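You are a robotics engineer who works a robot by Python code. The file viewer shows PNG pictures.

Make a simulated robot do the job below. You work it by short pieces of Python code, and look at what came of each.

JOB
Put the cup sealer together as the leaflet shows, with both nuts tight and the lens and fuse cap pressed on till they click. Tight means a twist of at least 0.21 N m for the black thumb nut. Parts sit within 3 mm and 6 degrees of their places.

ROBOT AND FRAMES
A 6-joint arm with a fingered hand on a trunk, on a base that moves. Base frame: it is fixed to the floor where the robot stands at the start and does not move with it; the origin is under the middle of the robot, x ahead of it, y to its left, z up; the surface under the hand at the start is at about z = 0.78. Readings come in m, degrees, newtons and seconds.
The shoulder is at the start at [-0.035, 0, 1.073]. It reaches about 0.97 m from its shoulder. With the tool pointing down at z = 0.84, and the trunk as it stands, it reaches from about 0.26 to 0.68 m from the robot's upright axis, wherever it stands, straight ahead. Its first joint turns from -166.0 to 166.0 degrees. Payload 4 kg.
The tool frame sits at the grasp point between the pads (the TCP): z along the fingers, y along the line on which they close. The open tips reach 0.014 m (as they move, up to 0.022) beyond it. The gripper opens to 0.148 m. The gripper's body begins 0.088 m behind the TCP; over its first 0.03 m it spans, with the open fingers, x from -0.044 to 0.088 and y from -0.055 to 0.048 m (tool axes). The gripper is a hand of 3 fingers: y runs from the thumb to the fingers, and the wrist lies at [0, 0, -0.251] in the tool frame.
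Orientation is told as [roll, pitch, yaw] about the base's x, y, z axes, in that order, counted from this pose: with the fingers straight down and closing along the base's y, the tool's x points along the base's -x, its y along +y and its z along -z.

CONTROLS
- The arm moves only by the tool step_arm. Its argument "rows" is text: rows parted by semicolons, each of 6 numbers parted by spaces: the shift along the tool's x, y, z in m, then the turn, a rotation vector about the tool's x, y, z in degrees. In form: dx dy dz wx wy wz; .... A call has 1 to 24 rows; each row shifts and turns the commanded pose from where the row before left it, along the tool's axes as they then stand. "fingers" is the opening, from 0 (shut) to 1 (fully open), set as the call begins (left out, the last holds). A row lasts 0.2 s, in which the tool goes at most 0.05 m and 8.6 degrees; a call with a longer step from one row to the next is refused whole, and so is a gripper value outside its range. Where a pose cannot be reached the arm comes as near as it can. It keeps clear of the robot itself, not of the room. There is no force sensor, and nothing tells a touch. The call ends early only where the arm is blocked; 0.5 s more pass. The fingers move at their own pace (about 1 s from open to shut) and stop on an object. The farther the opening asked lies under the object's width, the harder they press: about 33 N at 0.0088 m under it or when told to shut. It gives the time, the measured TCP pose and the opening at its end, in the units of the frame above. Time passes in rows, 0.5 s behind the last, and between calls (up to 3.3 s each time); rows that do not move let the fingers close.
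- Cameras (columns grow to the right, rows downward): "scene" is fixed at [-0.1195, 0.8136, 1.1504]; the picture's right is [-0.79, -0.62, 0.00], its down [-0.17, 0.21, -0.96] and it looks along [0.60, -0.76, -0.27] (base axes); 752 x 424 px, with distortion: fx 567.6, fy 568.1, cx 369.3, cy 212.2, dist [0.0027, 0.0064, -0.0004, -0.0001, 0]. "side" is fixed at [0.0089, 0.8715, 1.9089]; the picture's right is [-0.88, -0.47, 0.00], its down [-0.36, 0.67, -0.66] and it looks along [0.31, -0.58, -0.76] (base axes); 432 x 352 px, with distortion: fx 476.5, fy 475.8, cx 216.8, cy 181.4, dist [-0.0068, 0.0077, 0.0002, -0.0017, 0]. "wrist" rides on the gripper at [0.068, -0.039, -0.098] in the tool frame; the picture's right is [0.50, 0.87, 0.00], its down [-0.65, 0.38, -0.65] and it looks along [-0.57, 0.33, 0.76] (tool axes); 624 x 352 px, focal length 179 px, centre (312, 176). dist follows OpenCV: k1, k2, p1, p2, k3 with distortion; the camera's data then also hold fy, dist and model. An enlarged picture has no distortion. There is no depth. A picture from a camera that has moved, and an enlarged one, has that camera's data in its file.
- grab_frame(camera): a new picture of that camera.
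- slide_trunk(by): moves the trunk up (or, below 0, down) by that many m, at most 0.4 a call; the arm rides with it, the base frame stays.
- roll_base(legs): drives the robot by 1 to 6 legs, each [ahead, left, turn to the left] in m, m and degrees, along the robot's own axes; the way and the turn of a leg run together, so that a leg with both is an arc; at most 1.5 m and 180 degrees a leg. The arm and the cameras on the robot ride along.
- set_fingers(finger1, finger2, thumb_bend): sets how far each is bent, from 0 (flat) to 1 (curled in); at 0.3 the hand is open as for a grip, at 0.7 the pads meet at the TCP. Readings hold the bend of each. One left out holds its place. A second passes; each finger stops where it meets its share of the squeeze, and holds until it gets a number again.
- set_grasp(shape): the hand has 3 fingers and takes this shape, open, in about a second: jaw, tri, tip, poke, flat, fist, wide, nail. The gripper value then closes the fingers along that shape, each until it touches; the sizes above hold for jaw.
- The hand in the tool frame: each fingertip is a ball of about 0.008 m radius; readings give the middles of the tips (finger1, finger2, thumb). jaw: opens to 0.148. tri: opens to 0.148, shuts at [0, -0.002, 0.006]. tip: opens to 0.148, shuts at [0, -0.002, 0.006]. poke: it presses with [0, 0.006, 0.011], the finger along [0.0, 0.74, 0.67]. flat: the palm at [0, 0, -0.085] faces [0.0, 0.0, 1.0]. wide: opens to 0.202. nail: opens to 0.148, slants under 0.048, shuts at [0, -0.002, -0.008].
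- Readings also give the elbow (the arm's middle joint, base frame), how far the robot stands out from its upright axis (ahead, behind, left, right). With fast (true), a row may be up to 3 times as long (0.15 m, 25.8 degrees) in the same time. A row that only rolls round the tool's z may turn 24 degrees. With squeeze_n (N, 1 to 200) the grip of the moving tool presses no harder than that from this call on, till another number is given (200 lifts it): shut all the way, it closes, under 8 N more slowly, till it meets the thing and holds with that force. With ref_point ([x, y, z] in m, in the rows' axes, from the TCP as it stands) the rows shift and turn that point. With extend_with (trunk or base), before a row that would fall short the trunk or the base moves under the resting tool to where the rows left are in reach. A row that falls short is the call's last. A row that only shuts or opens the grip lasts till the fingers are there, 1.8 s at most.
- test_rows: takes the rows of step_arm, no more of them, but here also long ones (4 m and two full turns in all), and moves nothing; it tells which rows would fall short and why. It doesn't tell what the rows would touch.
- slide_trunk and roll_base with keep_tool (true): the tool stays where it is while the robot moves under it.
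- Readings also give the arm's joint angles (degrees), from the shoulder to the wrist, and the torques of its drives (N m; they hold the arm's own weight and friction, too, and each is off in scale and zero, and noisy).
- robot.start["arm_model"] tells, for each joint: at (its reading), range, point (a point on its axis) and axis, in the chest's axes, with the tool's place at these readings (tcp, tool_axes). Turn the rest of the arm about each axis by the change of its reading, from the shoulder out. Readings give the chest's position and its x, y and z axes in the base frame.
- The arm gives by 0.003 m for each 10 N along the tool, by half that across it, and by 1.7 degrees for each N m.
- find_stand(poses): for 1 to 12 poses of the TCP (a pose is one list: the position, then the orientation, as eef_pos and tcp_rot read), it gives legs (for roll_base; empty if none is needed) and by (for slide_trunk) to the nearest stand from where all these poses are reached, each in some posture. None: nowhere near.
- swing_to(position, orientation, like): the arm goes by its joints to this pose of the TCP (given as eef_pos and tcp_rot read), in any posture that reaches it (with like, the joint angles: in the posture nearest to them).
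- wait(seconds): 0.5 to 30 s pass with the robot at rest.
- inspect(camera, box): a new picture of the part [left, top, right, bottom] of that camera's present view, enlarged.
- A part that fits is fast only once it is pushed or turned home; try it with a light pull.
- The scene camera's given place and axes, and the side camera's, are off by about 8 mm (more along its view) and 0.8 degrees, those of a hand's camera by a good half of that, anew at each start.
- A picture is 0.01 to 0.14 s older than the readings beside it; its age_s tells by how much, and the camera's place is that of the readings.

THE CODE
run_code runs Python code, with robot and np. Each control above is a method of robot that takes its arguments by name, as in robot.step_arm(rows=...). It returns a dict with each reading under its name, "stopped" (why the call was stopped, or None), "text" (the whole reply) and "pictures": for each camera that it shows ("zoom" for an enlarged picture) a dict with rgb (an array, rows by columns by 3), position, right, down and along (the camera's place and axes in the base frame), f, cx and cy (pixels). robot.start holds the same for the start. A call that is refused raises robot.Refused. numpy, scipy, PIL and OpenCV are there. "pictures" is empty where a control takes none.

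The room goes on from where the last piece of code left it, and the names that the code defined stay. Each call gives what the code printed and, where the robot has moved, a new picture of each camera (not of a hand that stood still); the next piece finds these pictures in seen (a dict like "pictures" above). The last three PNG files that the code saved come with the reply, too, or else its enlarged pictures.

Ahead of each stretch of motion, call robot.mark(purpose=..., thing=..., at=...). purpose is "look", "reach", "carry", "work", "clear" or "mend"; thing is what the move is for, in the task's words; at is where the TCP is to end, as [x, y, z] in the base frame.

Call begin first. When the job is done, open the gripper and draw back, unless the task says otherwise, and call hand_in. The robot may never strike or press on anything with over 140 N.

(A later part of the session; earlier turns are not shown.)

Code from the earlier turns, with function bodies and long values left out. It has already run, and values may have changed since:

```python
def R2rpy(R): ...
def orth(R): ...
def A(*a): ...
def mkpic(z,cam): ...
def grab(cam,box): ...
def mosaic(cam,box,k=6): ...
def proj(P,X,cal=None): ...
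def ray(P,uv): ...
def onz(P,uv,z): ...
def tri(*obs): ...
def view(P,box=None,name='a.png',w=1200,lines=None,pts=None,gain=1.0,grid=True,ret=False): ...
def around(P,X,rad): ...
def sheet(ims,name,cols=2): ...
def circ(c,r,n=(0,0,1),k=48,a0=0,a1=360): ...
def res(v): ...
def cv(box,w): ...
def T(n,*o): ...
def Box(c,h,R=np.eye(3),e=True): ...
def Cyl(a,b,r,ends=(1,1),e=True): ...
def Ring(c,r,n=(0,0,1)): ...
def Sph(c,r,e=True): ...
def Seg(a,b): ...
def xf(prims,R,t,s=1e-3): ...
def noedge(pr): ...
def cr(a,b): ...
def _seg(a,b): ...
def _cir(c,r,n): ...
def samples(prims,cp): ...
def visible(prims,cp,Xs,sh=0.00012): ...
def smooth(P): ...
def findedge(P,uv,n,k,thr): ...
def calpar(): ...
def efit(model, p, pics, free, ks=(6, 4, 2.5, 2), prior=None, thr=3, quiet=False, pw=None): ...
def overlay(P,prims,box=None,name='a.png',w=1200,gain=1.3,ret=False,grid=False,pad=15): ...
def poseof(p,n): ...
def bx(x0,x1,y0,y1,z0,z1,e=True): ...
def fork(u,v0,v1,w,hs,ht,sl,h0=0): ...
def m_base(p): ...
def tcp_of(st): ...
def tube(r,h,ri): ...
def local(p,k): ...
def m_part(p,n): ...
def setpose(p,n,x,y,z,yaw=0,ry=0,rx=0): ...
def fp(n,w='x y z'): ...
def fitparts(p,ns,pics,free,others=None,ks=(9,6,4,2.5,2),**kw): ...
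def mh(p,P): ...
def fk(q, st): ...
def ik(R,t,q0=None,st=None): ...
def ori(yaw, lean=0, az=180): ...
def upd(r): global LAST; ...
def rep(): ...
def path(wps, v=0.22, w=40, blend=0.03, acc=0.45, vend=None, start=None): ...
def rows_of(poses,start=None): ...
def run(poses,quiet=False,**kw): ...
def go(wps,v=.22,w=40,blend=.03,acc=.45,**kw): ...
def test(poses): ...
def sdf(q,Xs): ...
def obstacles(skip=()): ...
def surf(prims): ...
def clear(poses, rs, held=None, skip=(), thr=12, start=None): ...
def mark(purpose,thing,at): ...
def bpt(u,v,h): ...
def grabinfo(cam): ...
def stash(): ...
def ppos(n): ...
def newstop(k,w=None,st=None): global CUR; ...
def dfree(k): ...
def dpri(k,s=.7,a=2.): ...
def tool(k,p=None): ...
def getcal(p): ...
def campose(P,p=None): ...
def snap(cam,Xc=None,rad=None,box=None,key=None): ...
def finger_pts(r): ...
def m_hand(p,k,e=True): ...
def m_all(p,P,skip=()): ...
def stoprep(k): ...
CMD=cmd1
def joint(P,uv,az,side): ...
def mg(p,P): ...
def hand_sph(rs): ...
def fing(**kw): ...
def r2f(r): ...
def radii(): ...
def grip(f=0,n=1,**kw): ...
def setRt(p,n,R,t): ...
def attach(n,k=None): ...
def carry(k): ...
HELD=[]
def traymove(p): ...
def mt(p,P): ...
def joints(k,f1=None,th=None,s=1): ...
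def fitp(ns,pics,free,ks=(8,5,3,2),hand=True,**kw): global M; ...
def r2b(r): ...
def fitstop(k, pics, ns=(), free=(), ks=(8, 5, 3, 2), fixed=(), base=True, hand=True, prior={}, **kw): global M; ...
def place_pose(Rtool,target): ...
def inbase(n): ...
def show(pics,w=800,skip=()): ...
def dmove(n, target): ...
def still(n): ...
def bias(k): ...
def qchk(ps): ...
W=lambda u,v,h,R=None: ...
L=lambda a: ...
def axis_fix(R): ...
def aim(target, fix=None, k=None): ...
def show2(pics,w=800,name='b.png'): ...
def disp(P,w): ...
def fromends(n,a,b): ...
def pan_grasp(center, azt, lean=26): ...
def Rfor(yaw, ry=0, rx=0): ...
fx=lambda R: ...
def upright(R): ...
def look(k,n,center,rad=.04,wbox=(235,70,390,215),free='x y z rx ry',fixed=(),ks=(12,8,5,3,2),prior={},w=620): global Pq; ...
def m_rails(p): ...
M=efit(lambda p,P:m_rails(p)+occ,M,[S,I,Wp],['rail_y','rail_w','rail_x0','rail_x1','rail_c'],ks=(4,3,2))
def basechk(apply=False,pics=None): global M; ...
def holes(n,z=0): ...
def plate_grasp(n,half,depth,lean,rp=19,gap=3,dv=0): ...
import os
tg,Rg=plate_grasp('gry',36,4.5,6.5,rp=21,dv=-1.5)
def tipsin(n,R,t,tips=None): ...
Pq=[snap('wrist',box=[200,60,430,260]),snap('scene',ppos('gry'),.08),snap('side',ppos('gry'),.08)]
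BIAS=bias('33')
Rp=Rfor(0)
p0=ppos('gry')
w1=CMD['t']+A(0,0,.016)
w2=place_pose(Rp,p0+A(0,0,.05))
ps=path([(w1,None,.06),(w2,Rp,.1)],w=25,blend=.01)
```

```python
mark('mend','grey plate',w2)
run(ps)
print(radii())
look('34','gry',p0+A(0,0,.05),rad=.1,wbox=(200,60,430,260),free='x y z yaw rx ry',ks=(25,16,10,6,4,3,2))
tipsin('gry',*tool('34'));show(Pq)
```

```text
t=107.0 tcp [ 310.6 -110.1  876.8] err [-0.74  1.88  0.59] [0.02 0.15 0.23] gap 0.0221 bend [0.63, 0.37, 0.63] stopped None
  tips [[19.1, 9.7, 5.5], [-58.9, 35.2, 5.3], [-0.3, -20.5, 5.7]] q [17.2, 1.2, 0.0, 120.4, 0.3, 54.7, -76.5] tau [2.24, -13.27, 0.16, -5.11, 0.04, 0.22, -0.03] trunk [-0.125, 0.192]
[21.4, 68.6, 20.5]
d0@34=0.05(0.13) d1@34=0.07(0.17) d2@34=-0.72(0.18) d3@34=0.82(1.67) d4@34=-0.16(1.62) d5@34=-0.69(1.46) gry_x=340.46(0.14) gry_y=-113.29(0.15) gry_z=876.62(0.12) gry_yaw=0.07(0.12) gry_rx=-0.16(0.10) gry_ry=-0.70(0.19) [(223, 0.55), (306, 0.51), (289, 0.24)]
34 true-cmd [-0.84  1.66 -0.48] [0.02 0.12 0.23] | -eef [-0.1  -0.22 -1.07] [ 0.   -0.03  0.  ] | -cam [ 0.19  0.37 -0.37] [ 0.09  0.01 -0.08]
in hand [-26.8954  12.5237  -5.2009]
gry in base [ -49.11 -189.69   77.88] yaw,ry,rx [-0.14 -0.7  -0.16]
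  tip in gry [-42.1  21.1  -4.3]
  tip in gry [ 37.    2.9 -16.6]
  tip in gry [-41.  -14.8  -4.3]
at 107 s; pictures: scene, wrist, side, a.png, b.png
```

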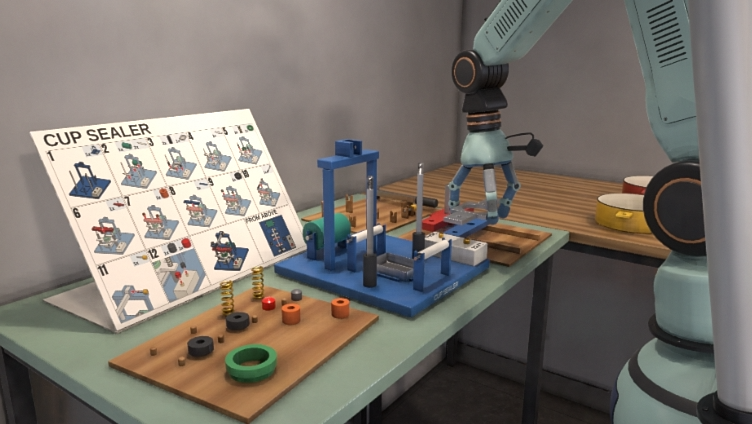

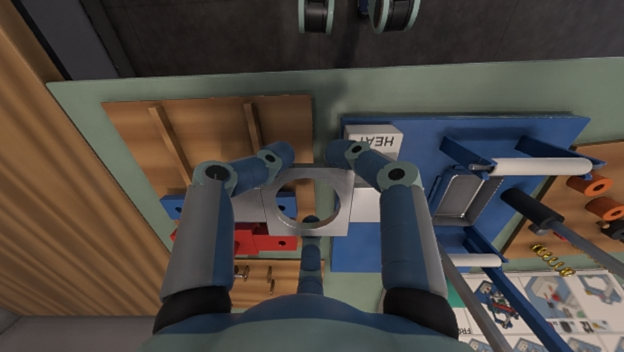

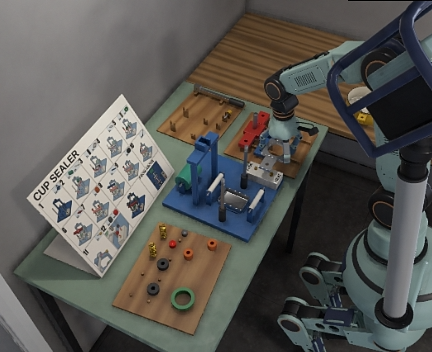

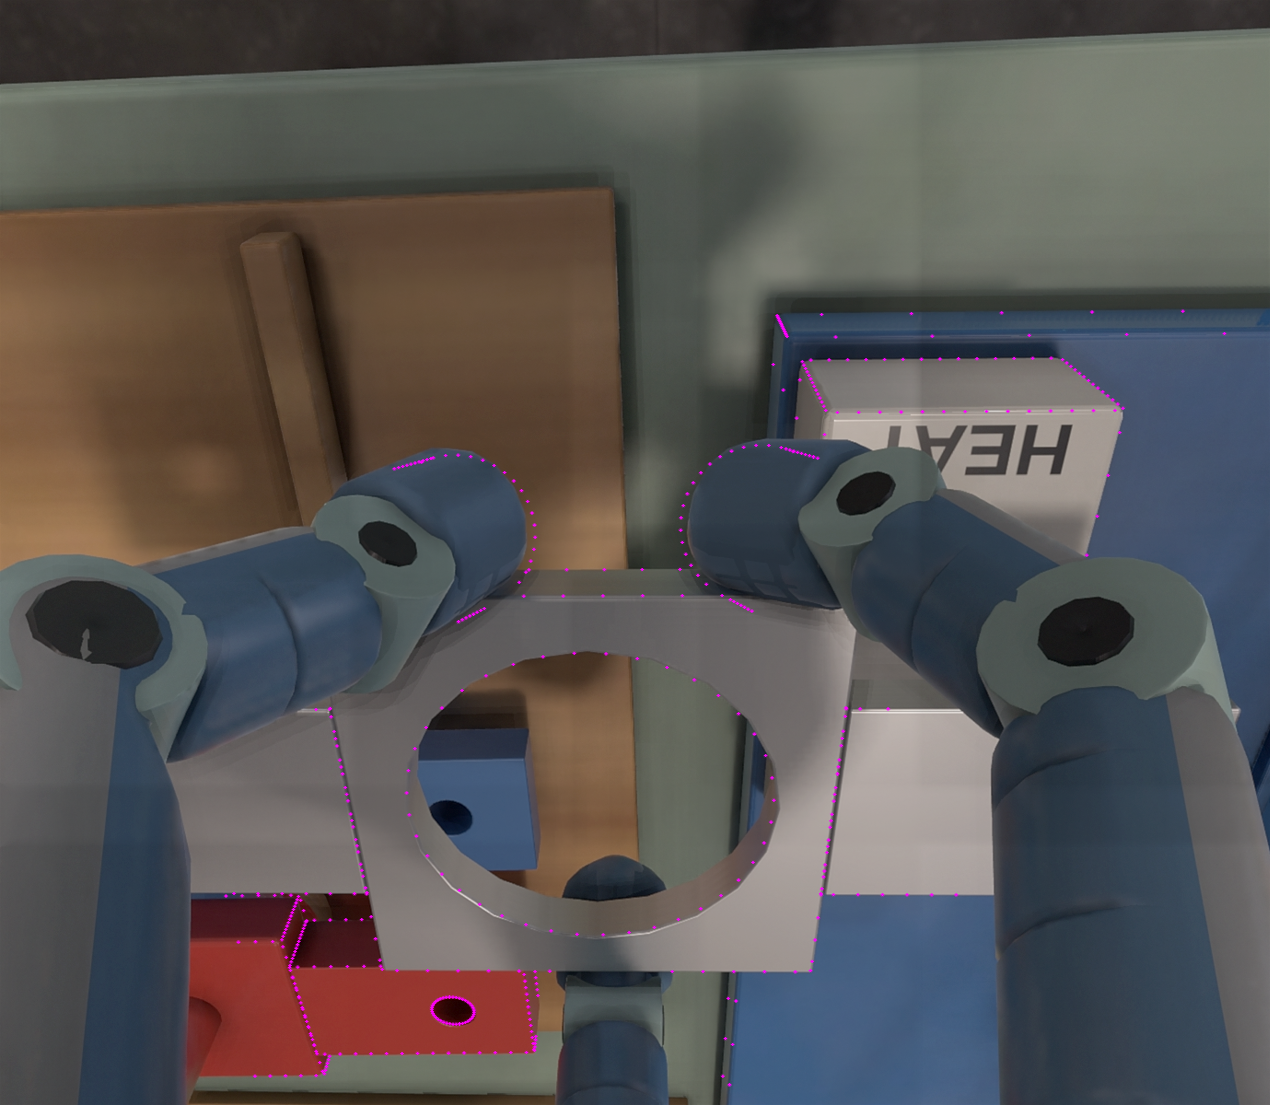

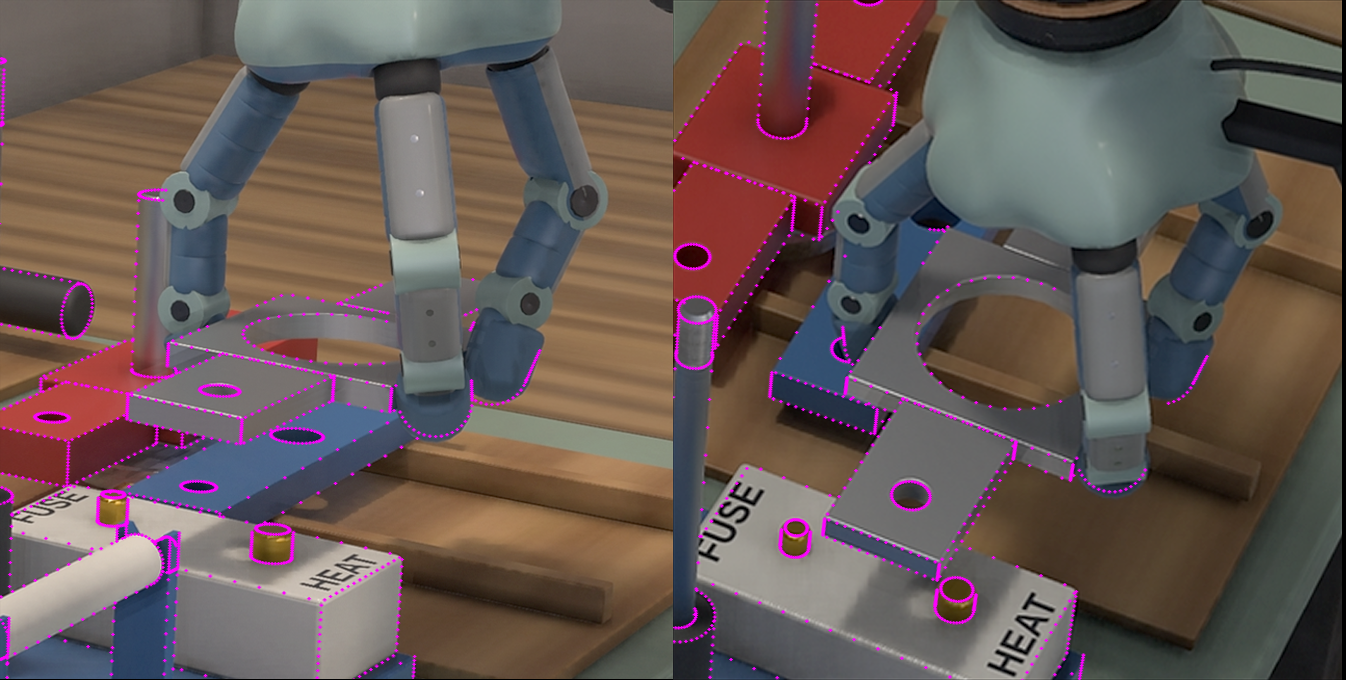

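```python
BIAS=A(0,0,-.0005);Rp=Rfor(0)
w1=W(-30,-186,196);w2=W(0,-20,200);w3=W(0,0,189)
ps=path([(w1,Rp),(w2,Rp),(w3,Rp,.06)],v=.14,blend=.025,acc=.25)
clear([(t+BIAS,R) for t,R in ps],radii(),HELD,thr=20);qchk(ps);test(ps)
ps2=path([(W(0,0,88),Rp)],start=ps[-1]);clear([(t+BIAS,R) for t,R in ps2],radii(),HELD,thr=15,start=ps[-1]);qchk(ps+ps2)
ps2=path([(W(0,0,58),Rp)],start=ps[-1]);clear([(t+BIAS,R) for t,R in ps2],radii(),HELD,thr=15,start=ps[-1])
```

```text
rows 14 near: ['base1/HELD 16.5 @13.0', 'base41/pad150 16.7 @9.5', 'base41/HELD 16.9 @14.0']
q min [-12.  -5.  -0. 102.  -1.  56. -77.   0.] max [ 18.   1.  -0. 119.   0.  77. -47.   0.] max step [5. 1. 0. 3. 0. 5. 5. 0.]
every row is in reach
fingertips at the last pose, as now bent (base frame): [[0.347, 0.099, 0.983], [0.426, 0.081, 0.971], [0.347, 0.063, 0.983]]
rows 5 near: ['r2/pad150 8.9 @5.0', 'base0/HELD 13.0 @5.0', 'base1/HELD 13.1 @1.0', 'base40/HELD 13.1 @2.0', 'base41/HELD 13.3 @2.0']
q min [-12.  -5.  -0. 102.  -1.  56. -77.   0.] max [ 18.   6.  -0. 119.   0.  77. -47.   0.] max step [5. 2. 0. 3. 0. 5. 5. 0.]
rows 5 near: ['r2/pad150 2.8 @5.0', 'spA/HELD 7.2 @5.0', 'spB/HELD 7.3 @5.0', 'r1/pad30 12.0 @5.0', 'pan/pad150 12.7 @5.0', 'base0/HELD 13.0 @5.0', 'base1/HELD 13.1 @1.0', 'base40/HELD 13.1 @1.5', 'base41/HELD 13.3 @1.5', 'base27/pad30 13.6 @5.0']
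at 107 s; pictures: scene, wrist, side
```

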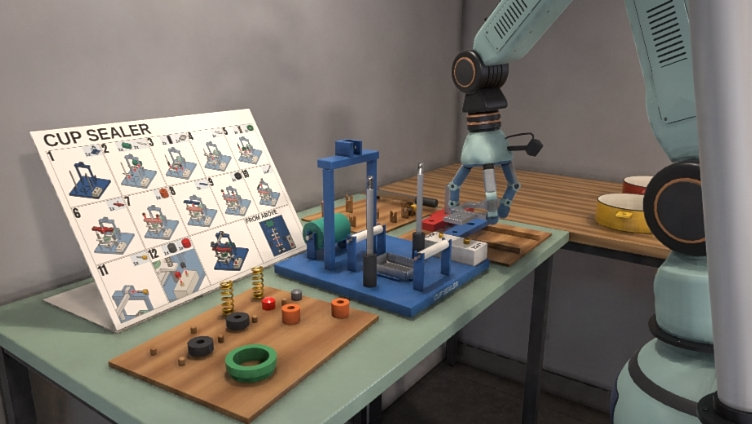

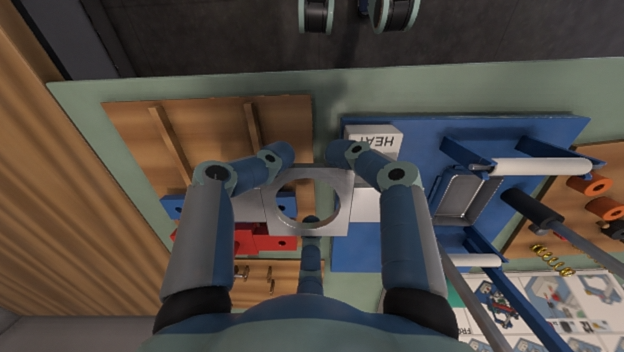

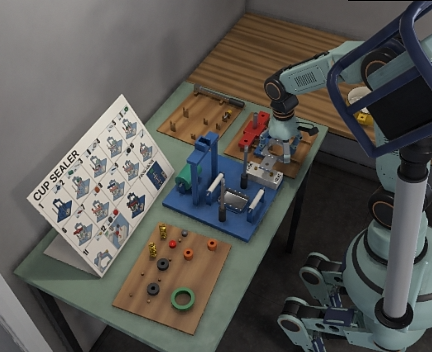

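```python
mark('carry','grey plate',W(0,0,88))
run(ps)
print(radii())
look('35','gry',bpt(0,0,180),rad=.1,wbox=(180,60,450,270),free='x y z yaw rx ry',ks=(12,8,6,4,3,2))
holes('gry',-8);tipsin('gry',*tool('35'));show(Pq)
```

```text
t=110.4 tcp [359.7  79.5 987.7] err [ 0.78  0.03 -0.02] [-0.11  0.   -0.3 ] gap 0.0221 bend [0.62, 0.37, 0.62] stopped None
  tips [[19.1, 9.7, 5.5], [-58.9, 35.2, 5.3], [-0.3, -20.5, 5.7]] q [-12.7, -0.5, 0.0, 102.0, -1.4, 75.9, -46.1] tau [1.71, -13.9, 0.44, -6.11, 0.22, 0.14, -0.07] trunk [-0.125, 0.192]
[21.4, 68.6, 20.5]
d0@35=-1.16(0.11) d1@35=0.45(0.12) d2@35=-0.30(0.11) d3@35=1.04(0.72) d4@35=-0.36(0.77) d5@35=1.96(0.68) gry_x=388.44(0.11) gry_y=77.14(0.11) gry_z=988.03(0.08) gry_yaw=0.13(0.09) gry_rx=-0.20(0.06) gry_ry=-0.37(0.18) [(1146, 0.92), (313, 0.54), (305, 0.33)]
35 true-cmd [-0.65  0.33 -0.12] [-0.03 -0.02 -0.14] | -eef [-1.44  0.3  -0.1 ] [ 0.08 -0.02  0.16] | -cam [-0.89  0.6  -0.5 ] [ 0.04 -0.02  0.07]
in hand [-26.9246  12.9083  -5.1379]
gry in base [ -0.45   0.57 189.29] yaw,ry,rx [-0.08 -0.37 -0.2 ]
hole [ -0.3    0.54 181.05]
hole [ -0.49   0.54 181.53]
  tip in gry [-42.3  20.8  -3.9]
  tip in gry [ 36.7   2.6 -16.7]
  tip in gry [-41.2 -15.1  -4. ]
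at 110 s; pictures: scene, wrist, side, a.png, b.png
```

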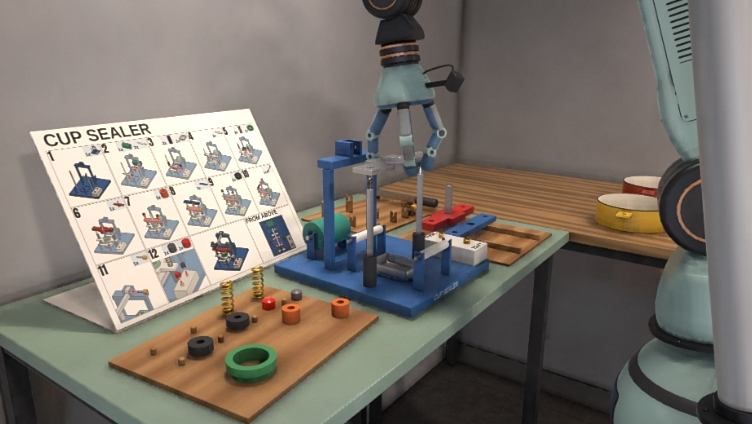

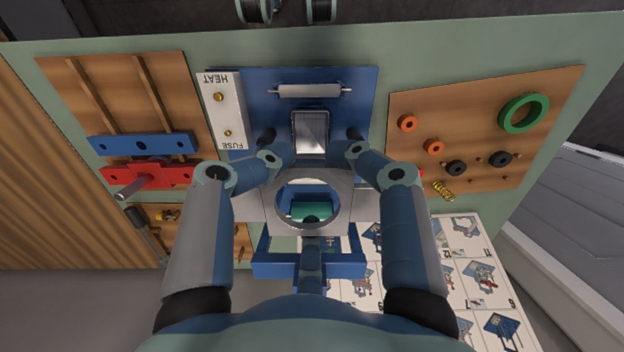

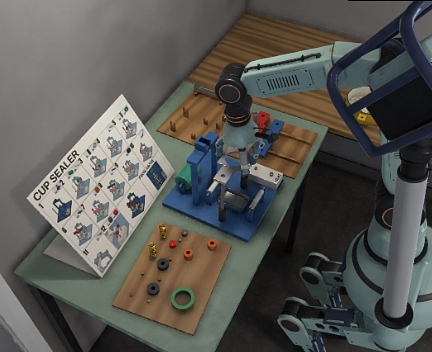

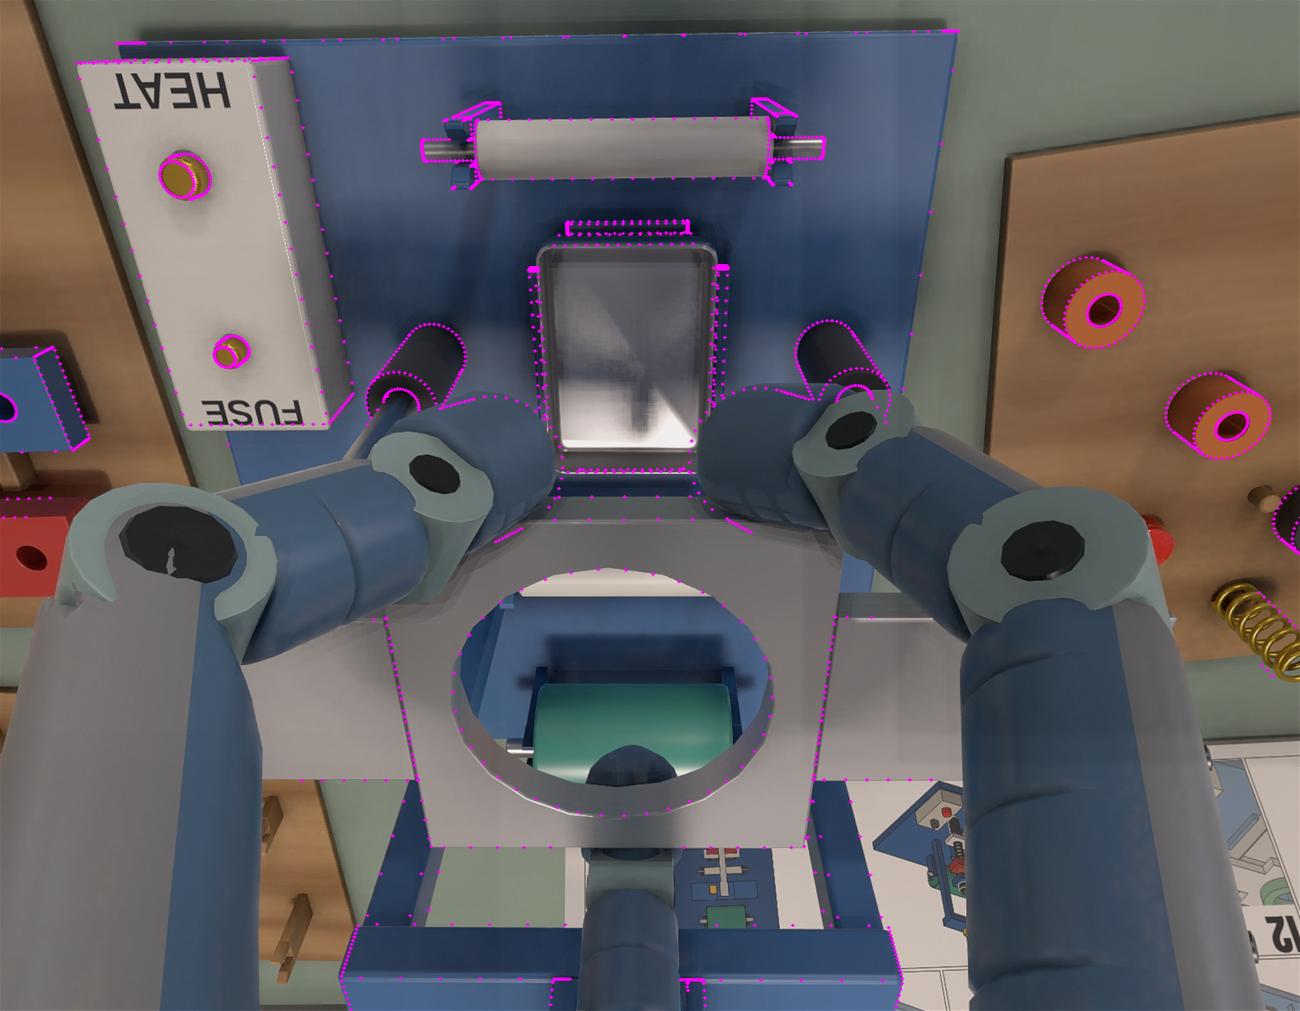

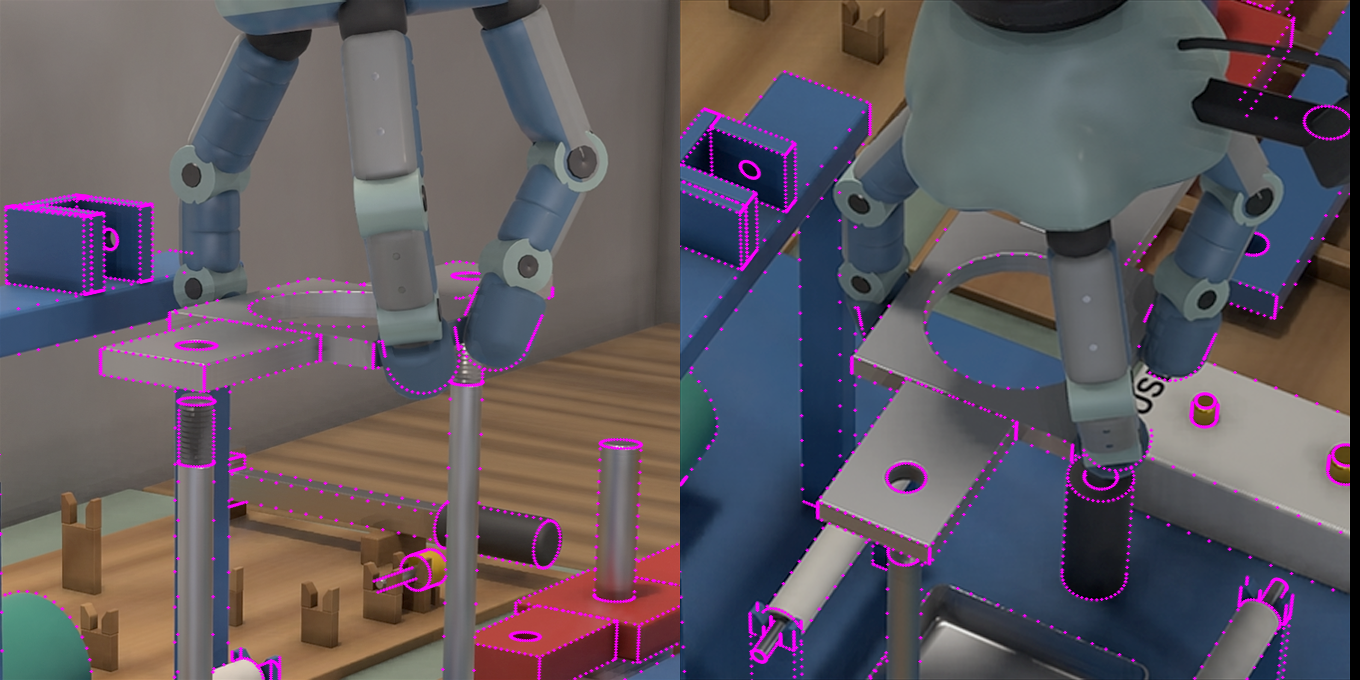

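```python
t1,R1=aim((0,0,186),lambda R:Rfor(0));t2,_=aim((0,0,174),lambda R:Rfor(0))
go([(t1,R1),(t2,R1)],v=.025,blend=.002)
look('36','gry',bpt(0,0,170),rad=.1,wbox=(180,60,450,270),free='x y z yaw rx ry',ks=(12,8,6,4,3,2))
holes('gry',-8);tipsin('gry',*tool('36'));show2(Pq[1:]);os.remove('a.png')
```

```text
t=111.5 tcp [360.3  79.1 972. ] err [ 0.94  0.24 -0.63] [-0.1  -0.03  0.12] gap 0.0221 bend [0.62, 0.37, 0.62] stopped None
  tips [[19.1, 9.7, 5.5], [-58.9, 35.2, 5.3], [-0.3, -20.5, 5.7]] q [-12.2, 0.3, 0.0, 103.4, -1.0, 73.9, -47.0] tau [1.42, -14.27, 0.19, -5.9, 0.12, 0.12, 0.0] trunk [-0.125, 0.192]
d0@36=-0.17(0.12) d1@36=0.01(0.13) d2@36=0.65(0.13) d3@36=0.75(0.84) d4@36=0.36(0.90) d5@36=0.68(0.67) gry_x=389.07(0.12) gry_y=75.88(0.12) gry_z=973.12(0.08) gry_yaw=0.43(0.09) gry_rx=0.12(0.06) gry_ry=0.06(0.19) [(1039, 0.83), (297, 0.49), (297, 0.3)]
36 true-cmd [-0.2  -0.29 -0.31] [-0.03  0.03  0.16] | -eef [-1.14 -0.52  0.32] [0.07 0.06 0.04] | -cam [0.79 0.54 0.98] [ 0.02 -0.02  0.04]
in hand [-26.7101  12.5138  -5.6802]
gry in base [  0.18  -0.69 174.38] yaw,ry,rx [0.22 0.06 0.12]
hole [ -0.1   -0.67 166.53]
hole [  0.44  -0.67 166.24]
  tip in gry [-42.1  21.   -4.6]
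  tip in gry [ 36.9   2.8 -17.3]
  tip in gry [-40.9 -14.9  -4.6]
at 112 s; pictures: scene, wrist, side, b.png
```

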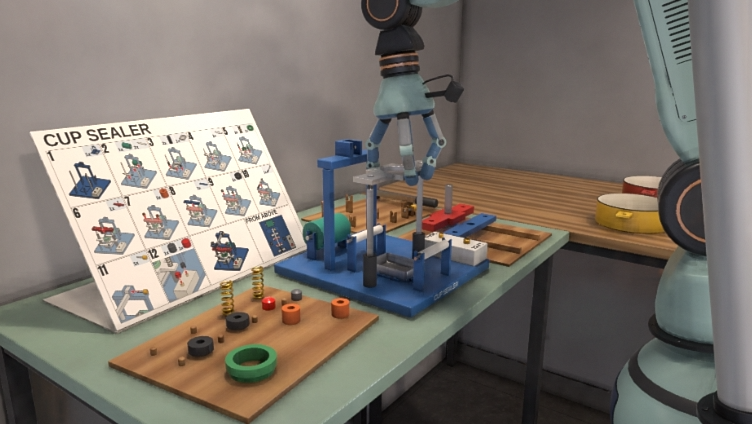

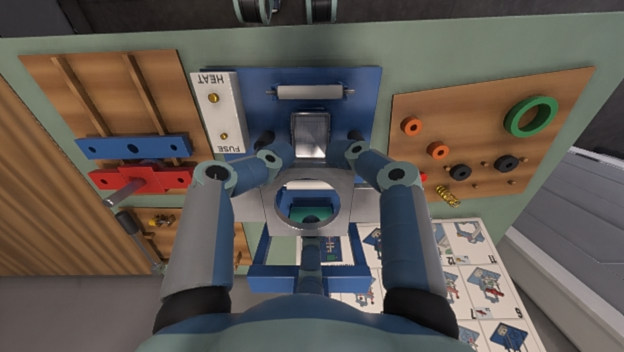

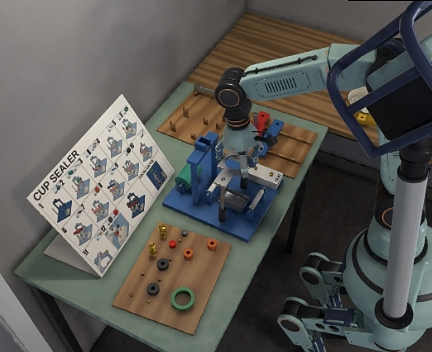

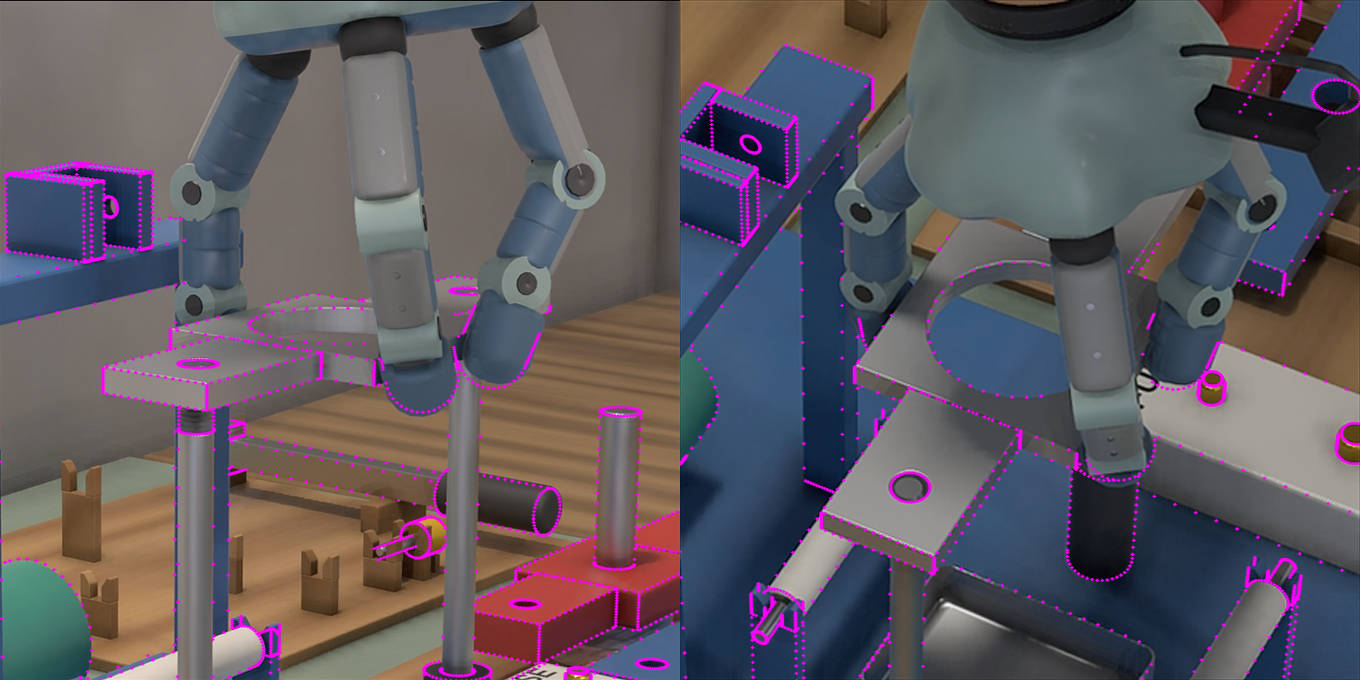

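```python
BIAS=(bias('35')+bias('36'))/2;Rp=CMD['R'].copy()
t1=W(0,0,145);t2=W(0,0,86)
ps=path([(t1,Rp,.03),(t2,Rp,.06)],blend=.002)
clear([(t+BIAS,R) for t,R in ps],radii(),thr=25)
run(ps)
look('37','gry',bpt(0,0,80),rad=.1,wbox=(180,60,450,270),free='x y z yaw rx ry',ks=(12,8,6,4,3,2))
holes('gry',-8);tipsin('gry',*tool('37'));show(Pq)
```

```text
rows 11 near: ['gry/prox150 -13.5 @9.5', 'r2/pad150 7.4 @11.0', 'base1/palm-95 16.5 @11.0', 'r1/pad30 21.5 @11.0', 'base0/palm-95 22.9 @11.0', 'base41/palm-95 23.4 @11.0', 'base27/pad30 24.2 @11.0']
t=114.1 tcp [358.6  79.3 883.3] err [-0.82 -0.02 -0.84] [0.04 0.   0.11] gap 0.0222 bend [0.62, 0.37, 0.62] stopped None
  tips [[19.1, 9.7, 5.5], [-58.9, 35.2, 5.3], [-0.3, -20.5, 5.7]] q [-11.7, 6.4, 0.0, 111.1, -1.1, 60.1, -47.2] tau [1.85, -16.14, 0.31, -4.95, 0.11, 0.07, -0.06] trunk [-0.125, 0.192]
d0@37=1.03(0.06) d1@37=0.15(0.09) d2@37=-0.15(0.12) d3@37=-0.19(1.02) d4@37=-0.33(0.88) d5@37=0.33(0.57) gry_x=389.52(0.12) gry_y=76.49(0.10) gry_z=883.42(0.10) gry_yaw=0.29(0.10) gry_rx=-0.01(0.08) gry_ry=-0.12(0.19) [(902, 0.7), (271, 0.46), (273, 0.35)]
37 true-cmd [ 0.17 -0.11 -1.39] [-0.04  0.02  0.12] | -eef [ 0.98 -0.09 -0.55] [-0.08  0.02  0.01] | -cam [1.08 0.38 0.25] [ 0.05 -0.06  0.02]
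in hand [-26.764   12.5311  -5.5516]
gry in base [ 0.63 -0.08 84.68] yaw,ry,rx [ 0.08 -0.12 -0.01]
hole [ 0.55 -0.08 76.66]
hole [ 0.74 -0.08 76.7 ]
  tip in gry [-42.2  20.9  -4.3]
  tip in gry [ 36.9   3.  -17.2]
  tip in gry [-40.9 -14.9  -4.4]
at 114 s; pictures: scene, wrist, side, a.png, b.png
```

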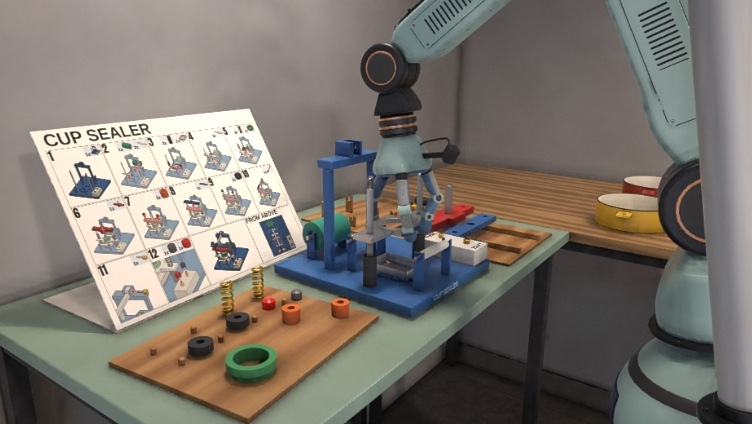

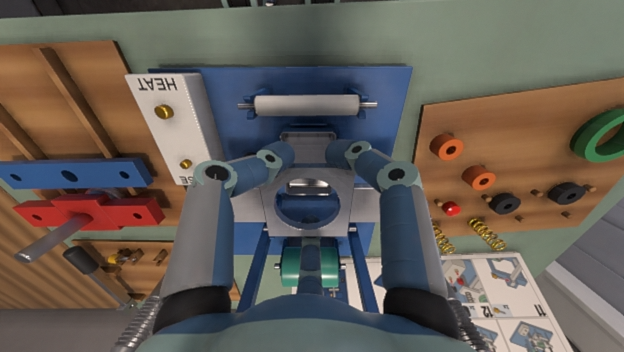

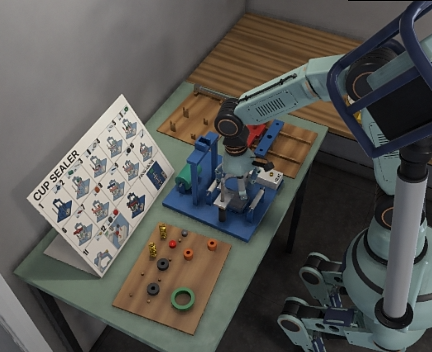

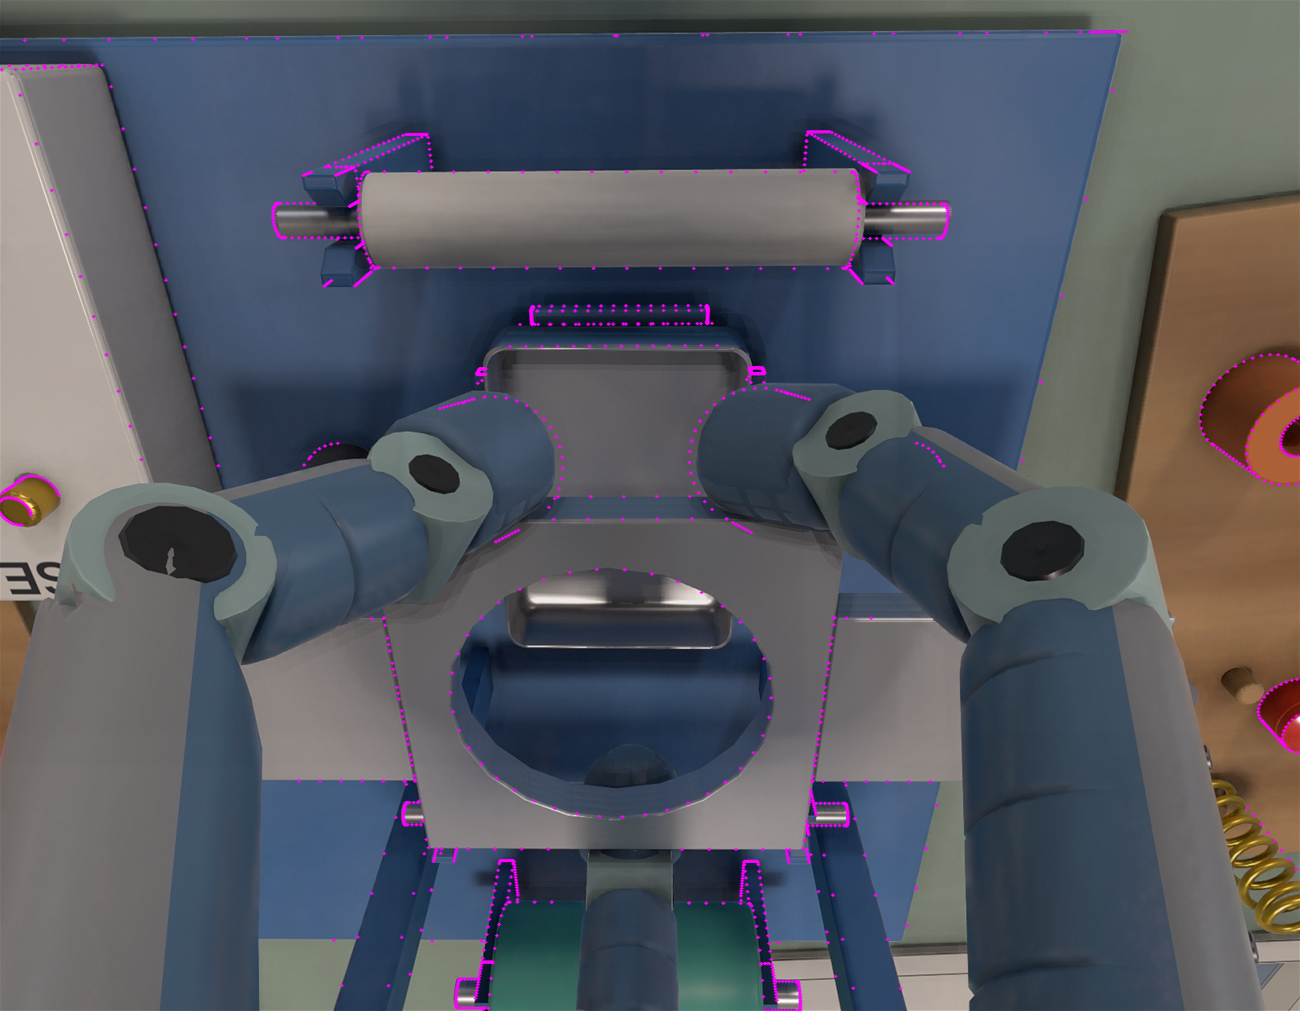

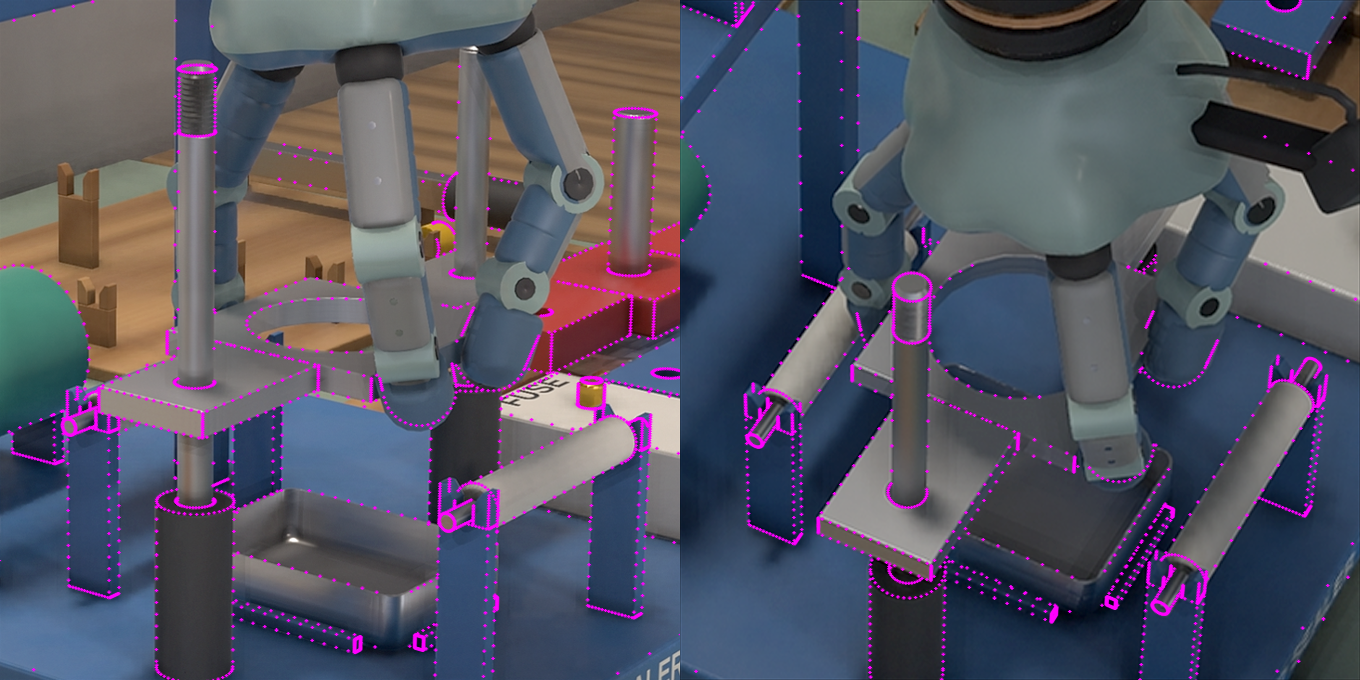

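```python
mark('clear','grey plate',CMD['t'])
fing(finger1=r2b(28),finger2=r2b(79),thumb_bend=r2b(28));print(radii())
HELD.clear();setRt(M,'gry',poseof(M,'base')[0],bpt(0,0,58))
look('38','gry',bpt(0,0,60),rad=.1,wbox=(180,60,450,270),free='x y z yaw rx ry',ks=(12,8,6,4,3,2))
show(Pq)
```

```text
t=115.3 tcp [360.5  79.8 884. ] err [ 1.08  0.48 -0.14] [ 0.07 -0.13  0.09] gap 0.0329 bend [0.59, 0.31, 0.59] stopped None
  tips [[24.9, 14.0, 6.1], [-68.8, 41.8, 6.3], [0.3, -27.7, 6.6]] q [-11.7, 6.3, 0.0, 111.2, -1.1, 60.1, -47.2] tau [1.42, -14.58, 0.44, -5.17, 0.05, -0.14, -0.04] trunk [-0.125, 0.192]
[28.6, 80.5, 27.7]
d0@38=-1.09(0.05) d1@38=-0.54(0.08) d2@38=-0.60(0.13) d3@38=-0.15(1.09) d4@38=-0.88(0.88) d5@38=0.70(0.53) gry_x=389.03(0.10) gry_y=75.86(0.09) gry_z=856.10(0.09) gry_yaw=0.06(0.08) gry_rx=-0.07(0.08) gry_ry=-0.05(0.17) [(1085, 0.77), (395, 0.5), (333, 0.35)]
38 true-cmd [-0.52 -0.33 -0.94] [ 0.06 -0.17  0.1 ] | -eef [-1.6  -0.81 -0.8 ] [-0.01 -0.04  0.01] | -cam [-0.58 -0.28 -0.41] [-0.01 -0.06  0.07]
gry in base [ 0.13 -0.71 57.36] yaw,ry,rx [-0.15 -0.05 -0.07]
at 115 s; pictures: scene, wrist, side, a.png, b.png
```

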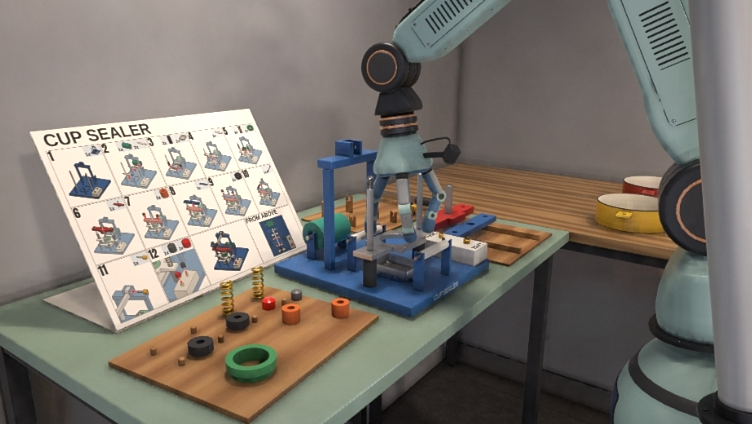

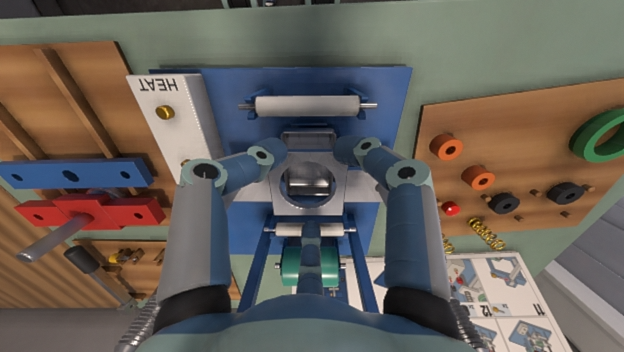

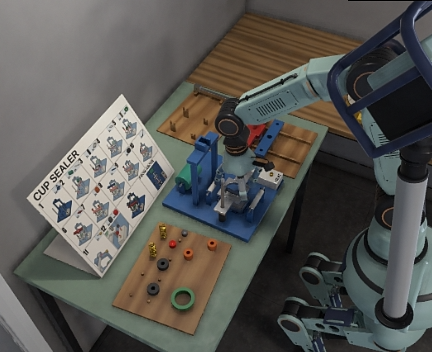

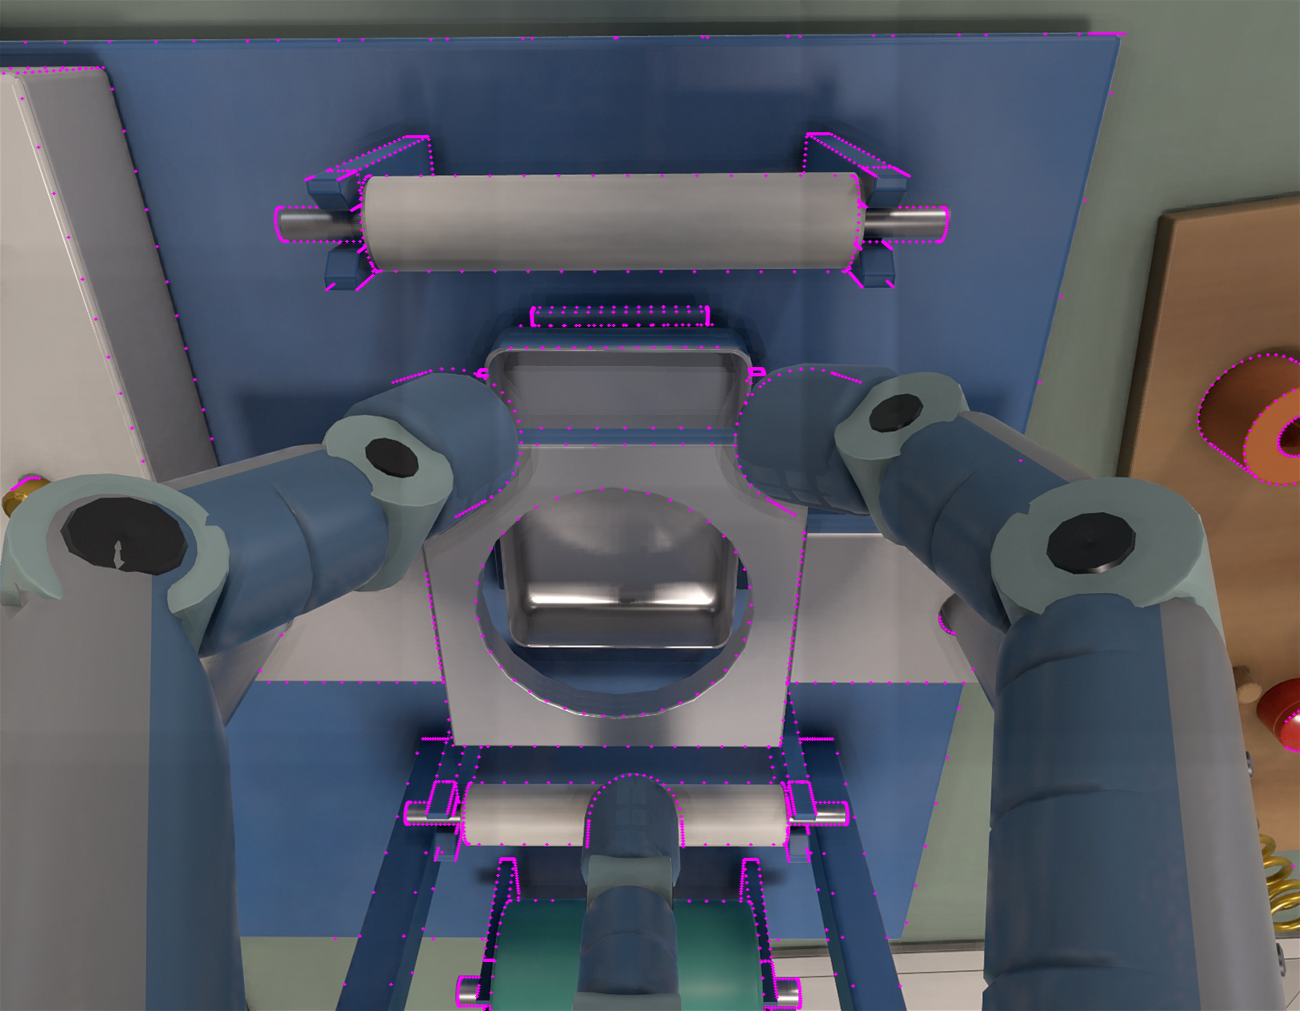

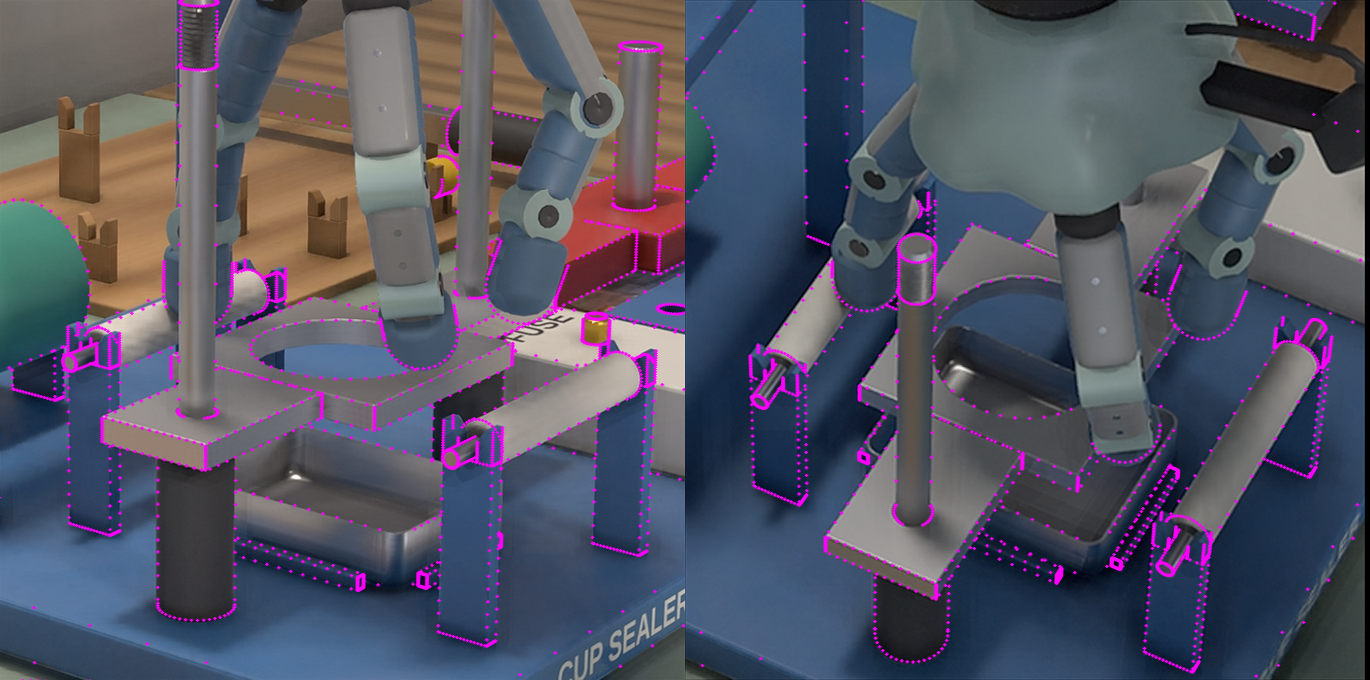

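```python
c=(ppos('sprA')+ppos('sprB'))/2+A(0,0,.025)
Ps=[snap('scene',c,.055,key='a1'),snap('side',c,.06,key='a2'),snap('wrist',box=[420,190,524,262],key='a3')]
sheet([view(P,w=700,ret=True,gain=1.2) for P in Ps],'a.png',2)
show2(Ps,w=700)
Pl=snap('scene',box=[60,120,300,290],key='a4');view(Pl,name='c.png',w=1400,grid=False)
```

```text
at 115 s; pictures: a.png, b.png, c.png
```

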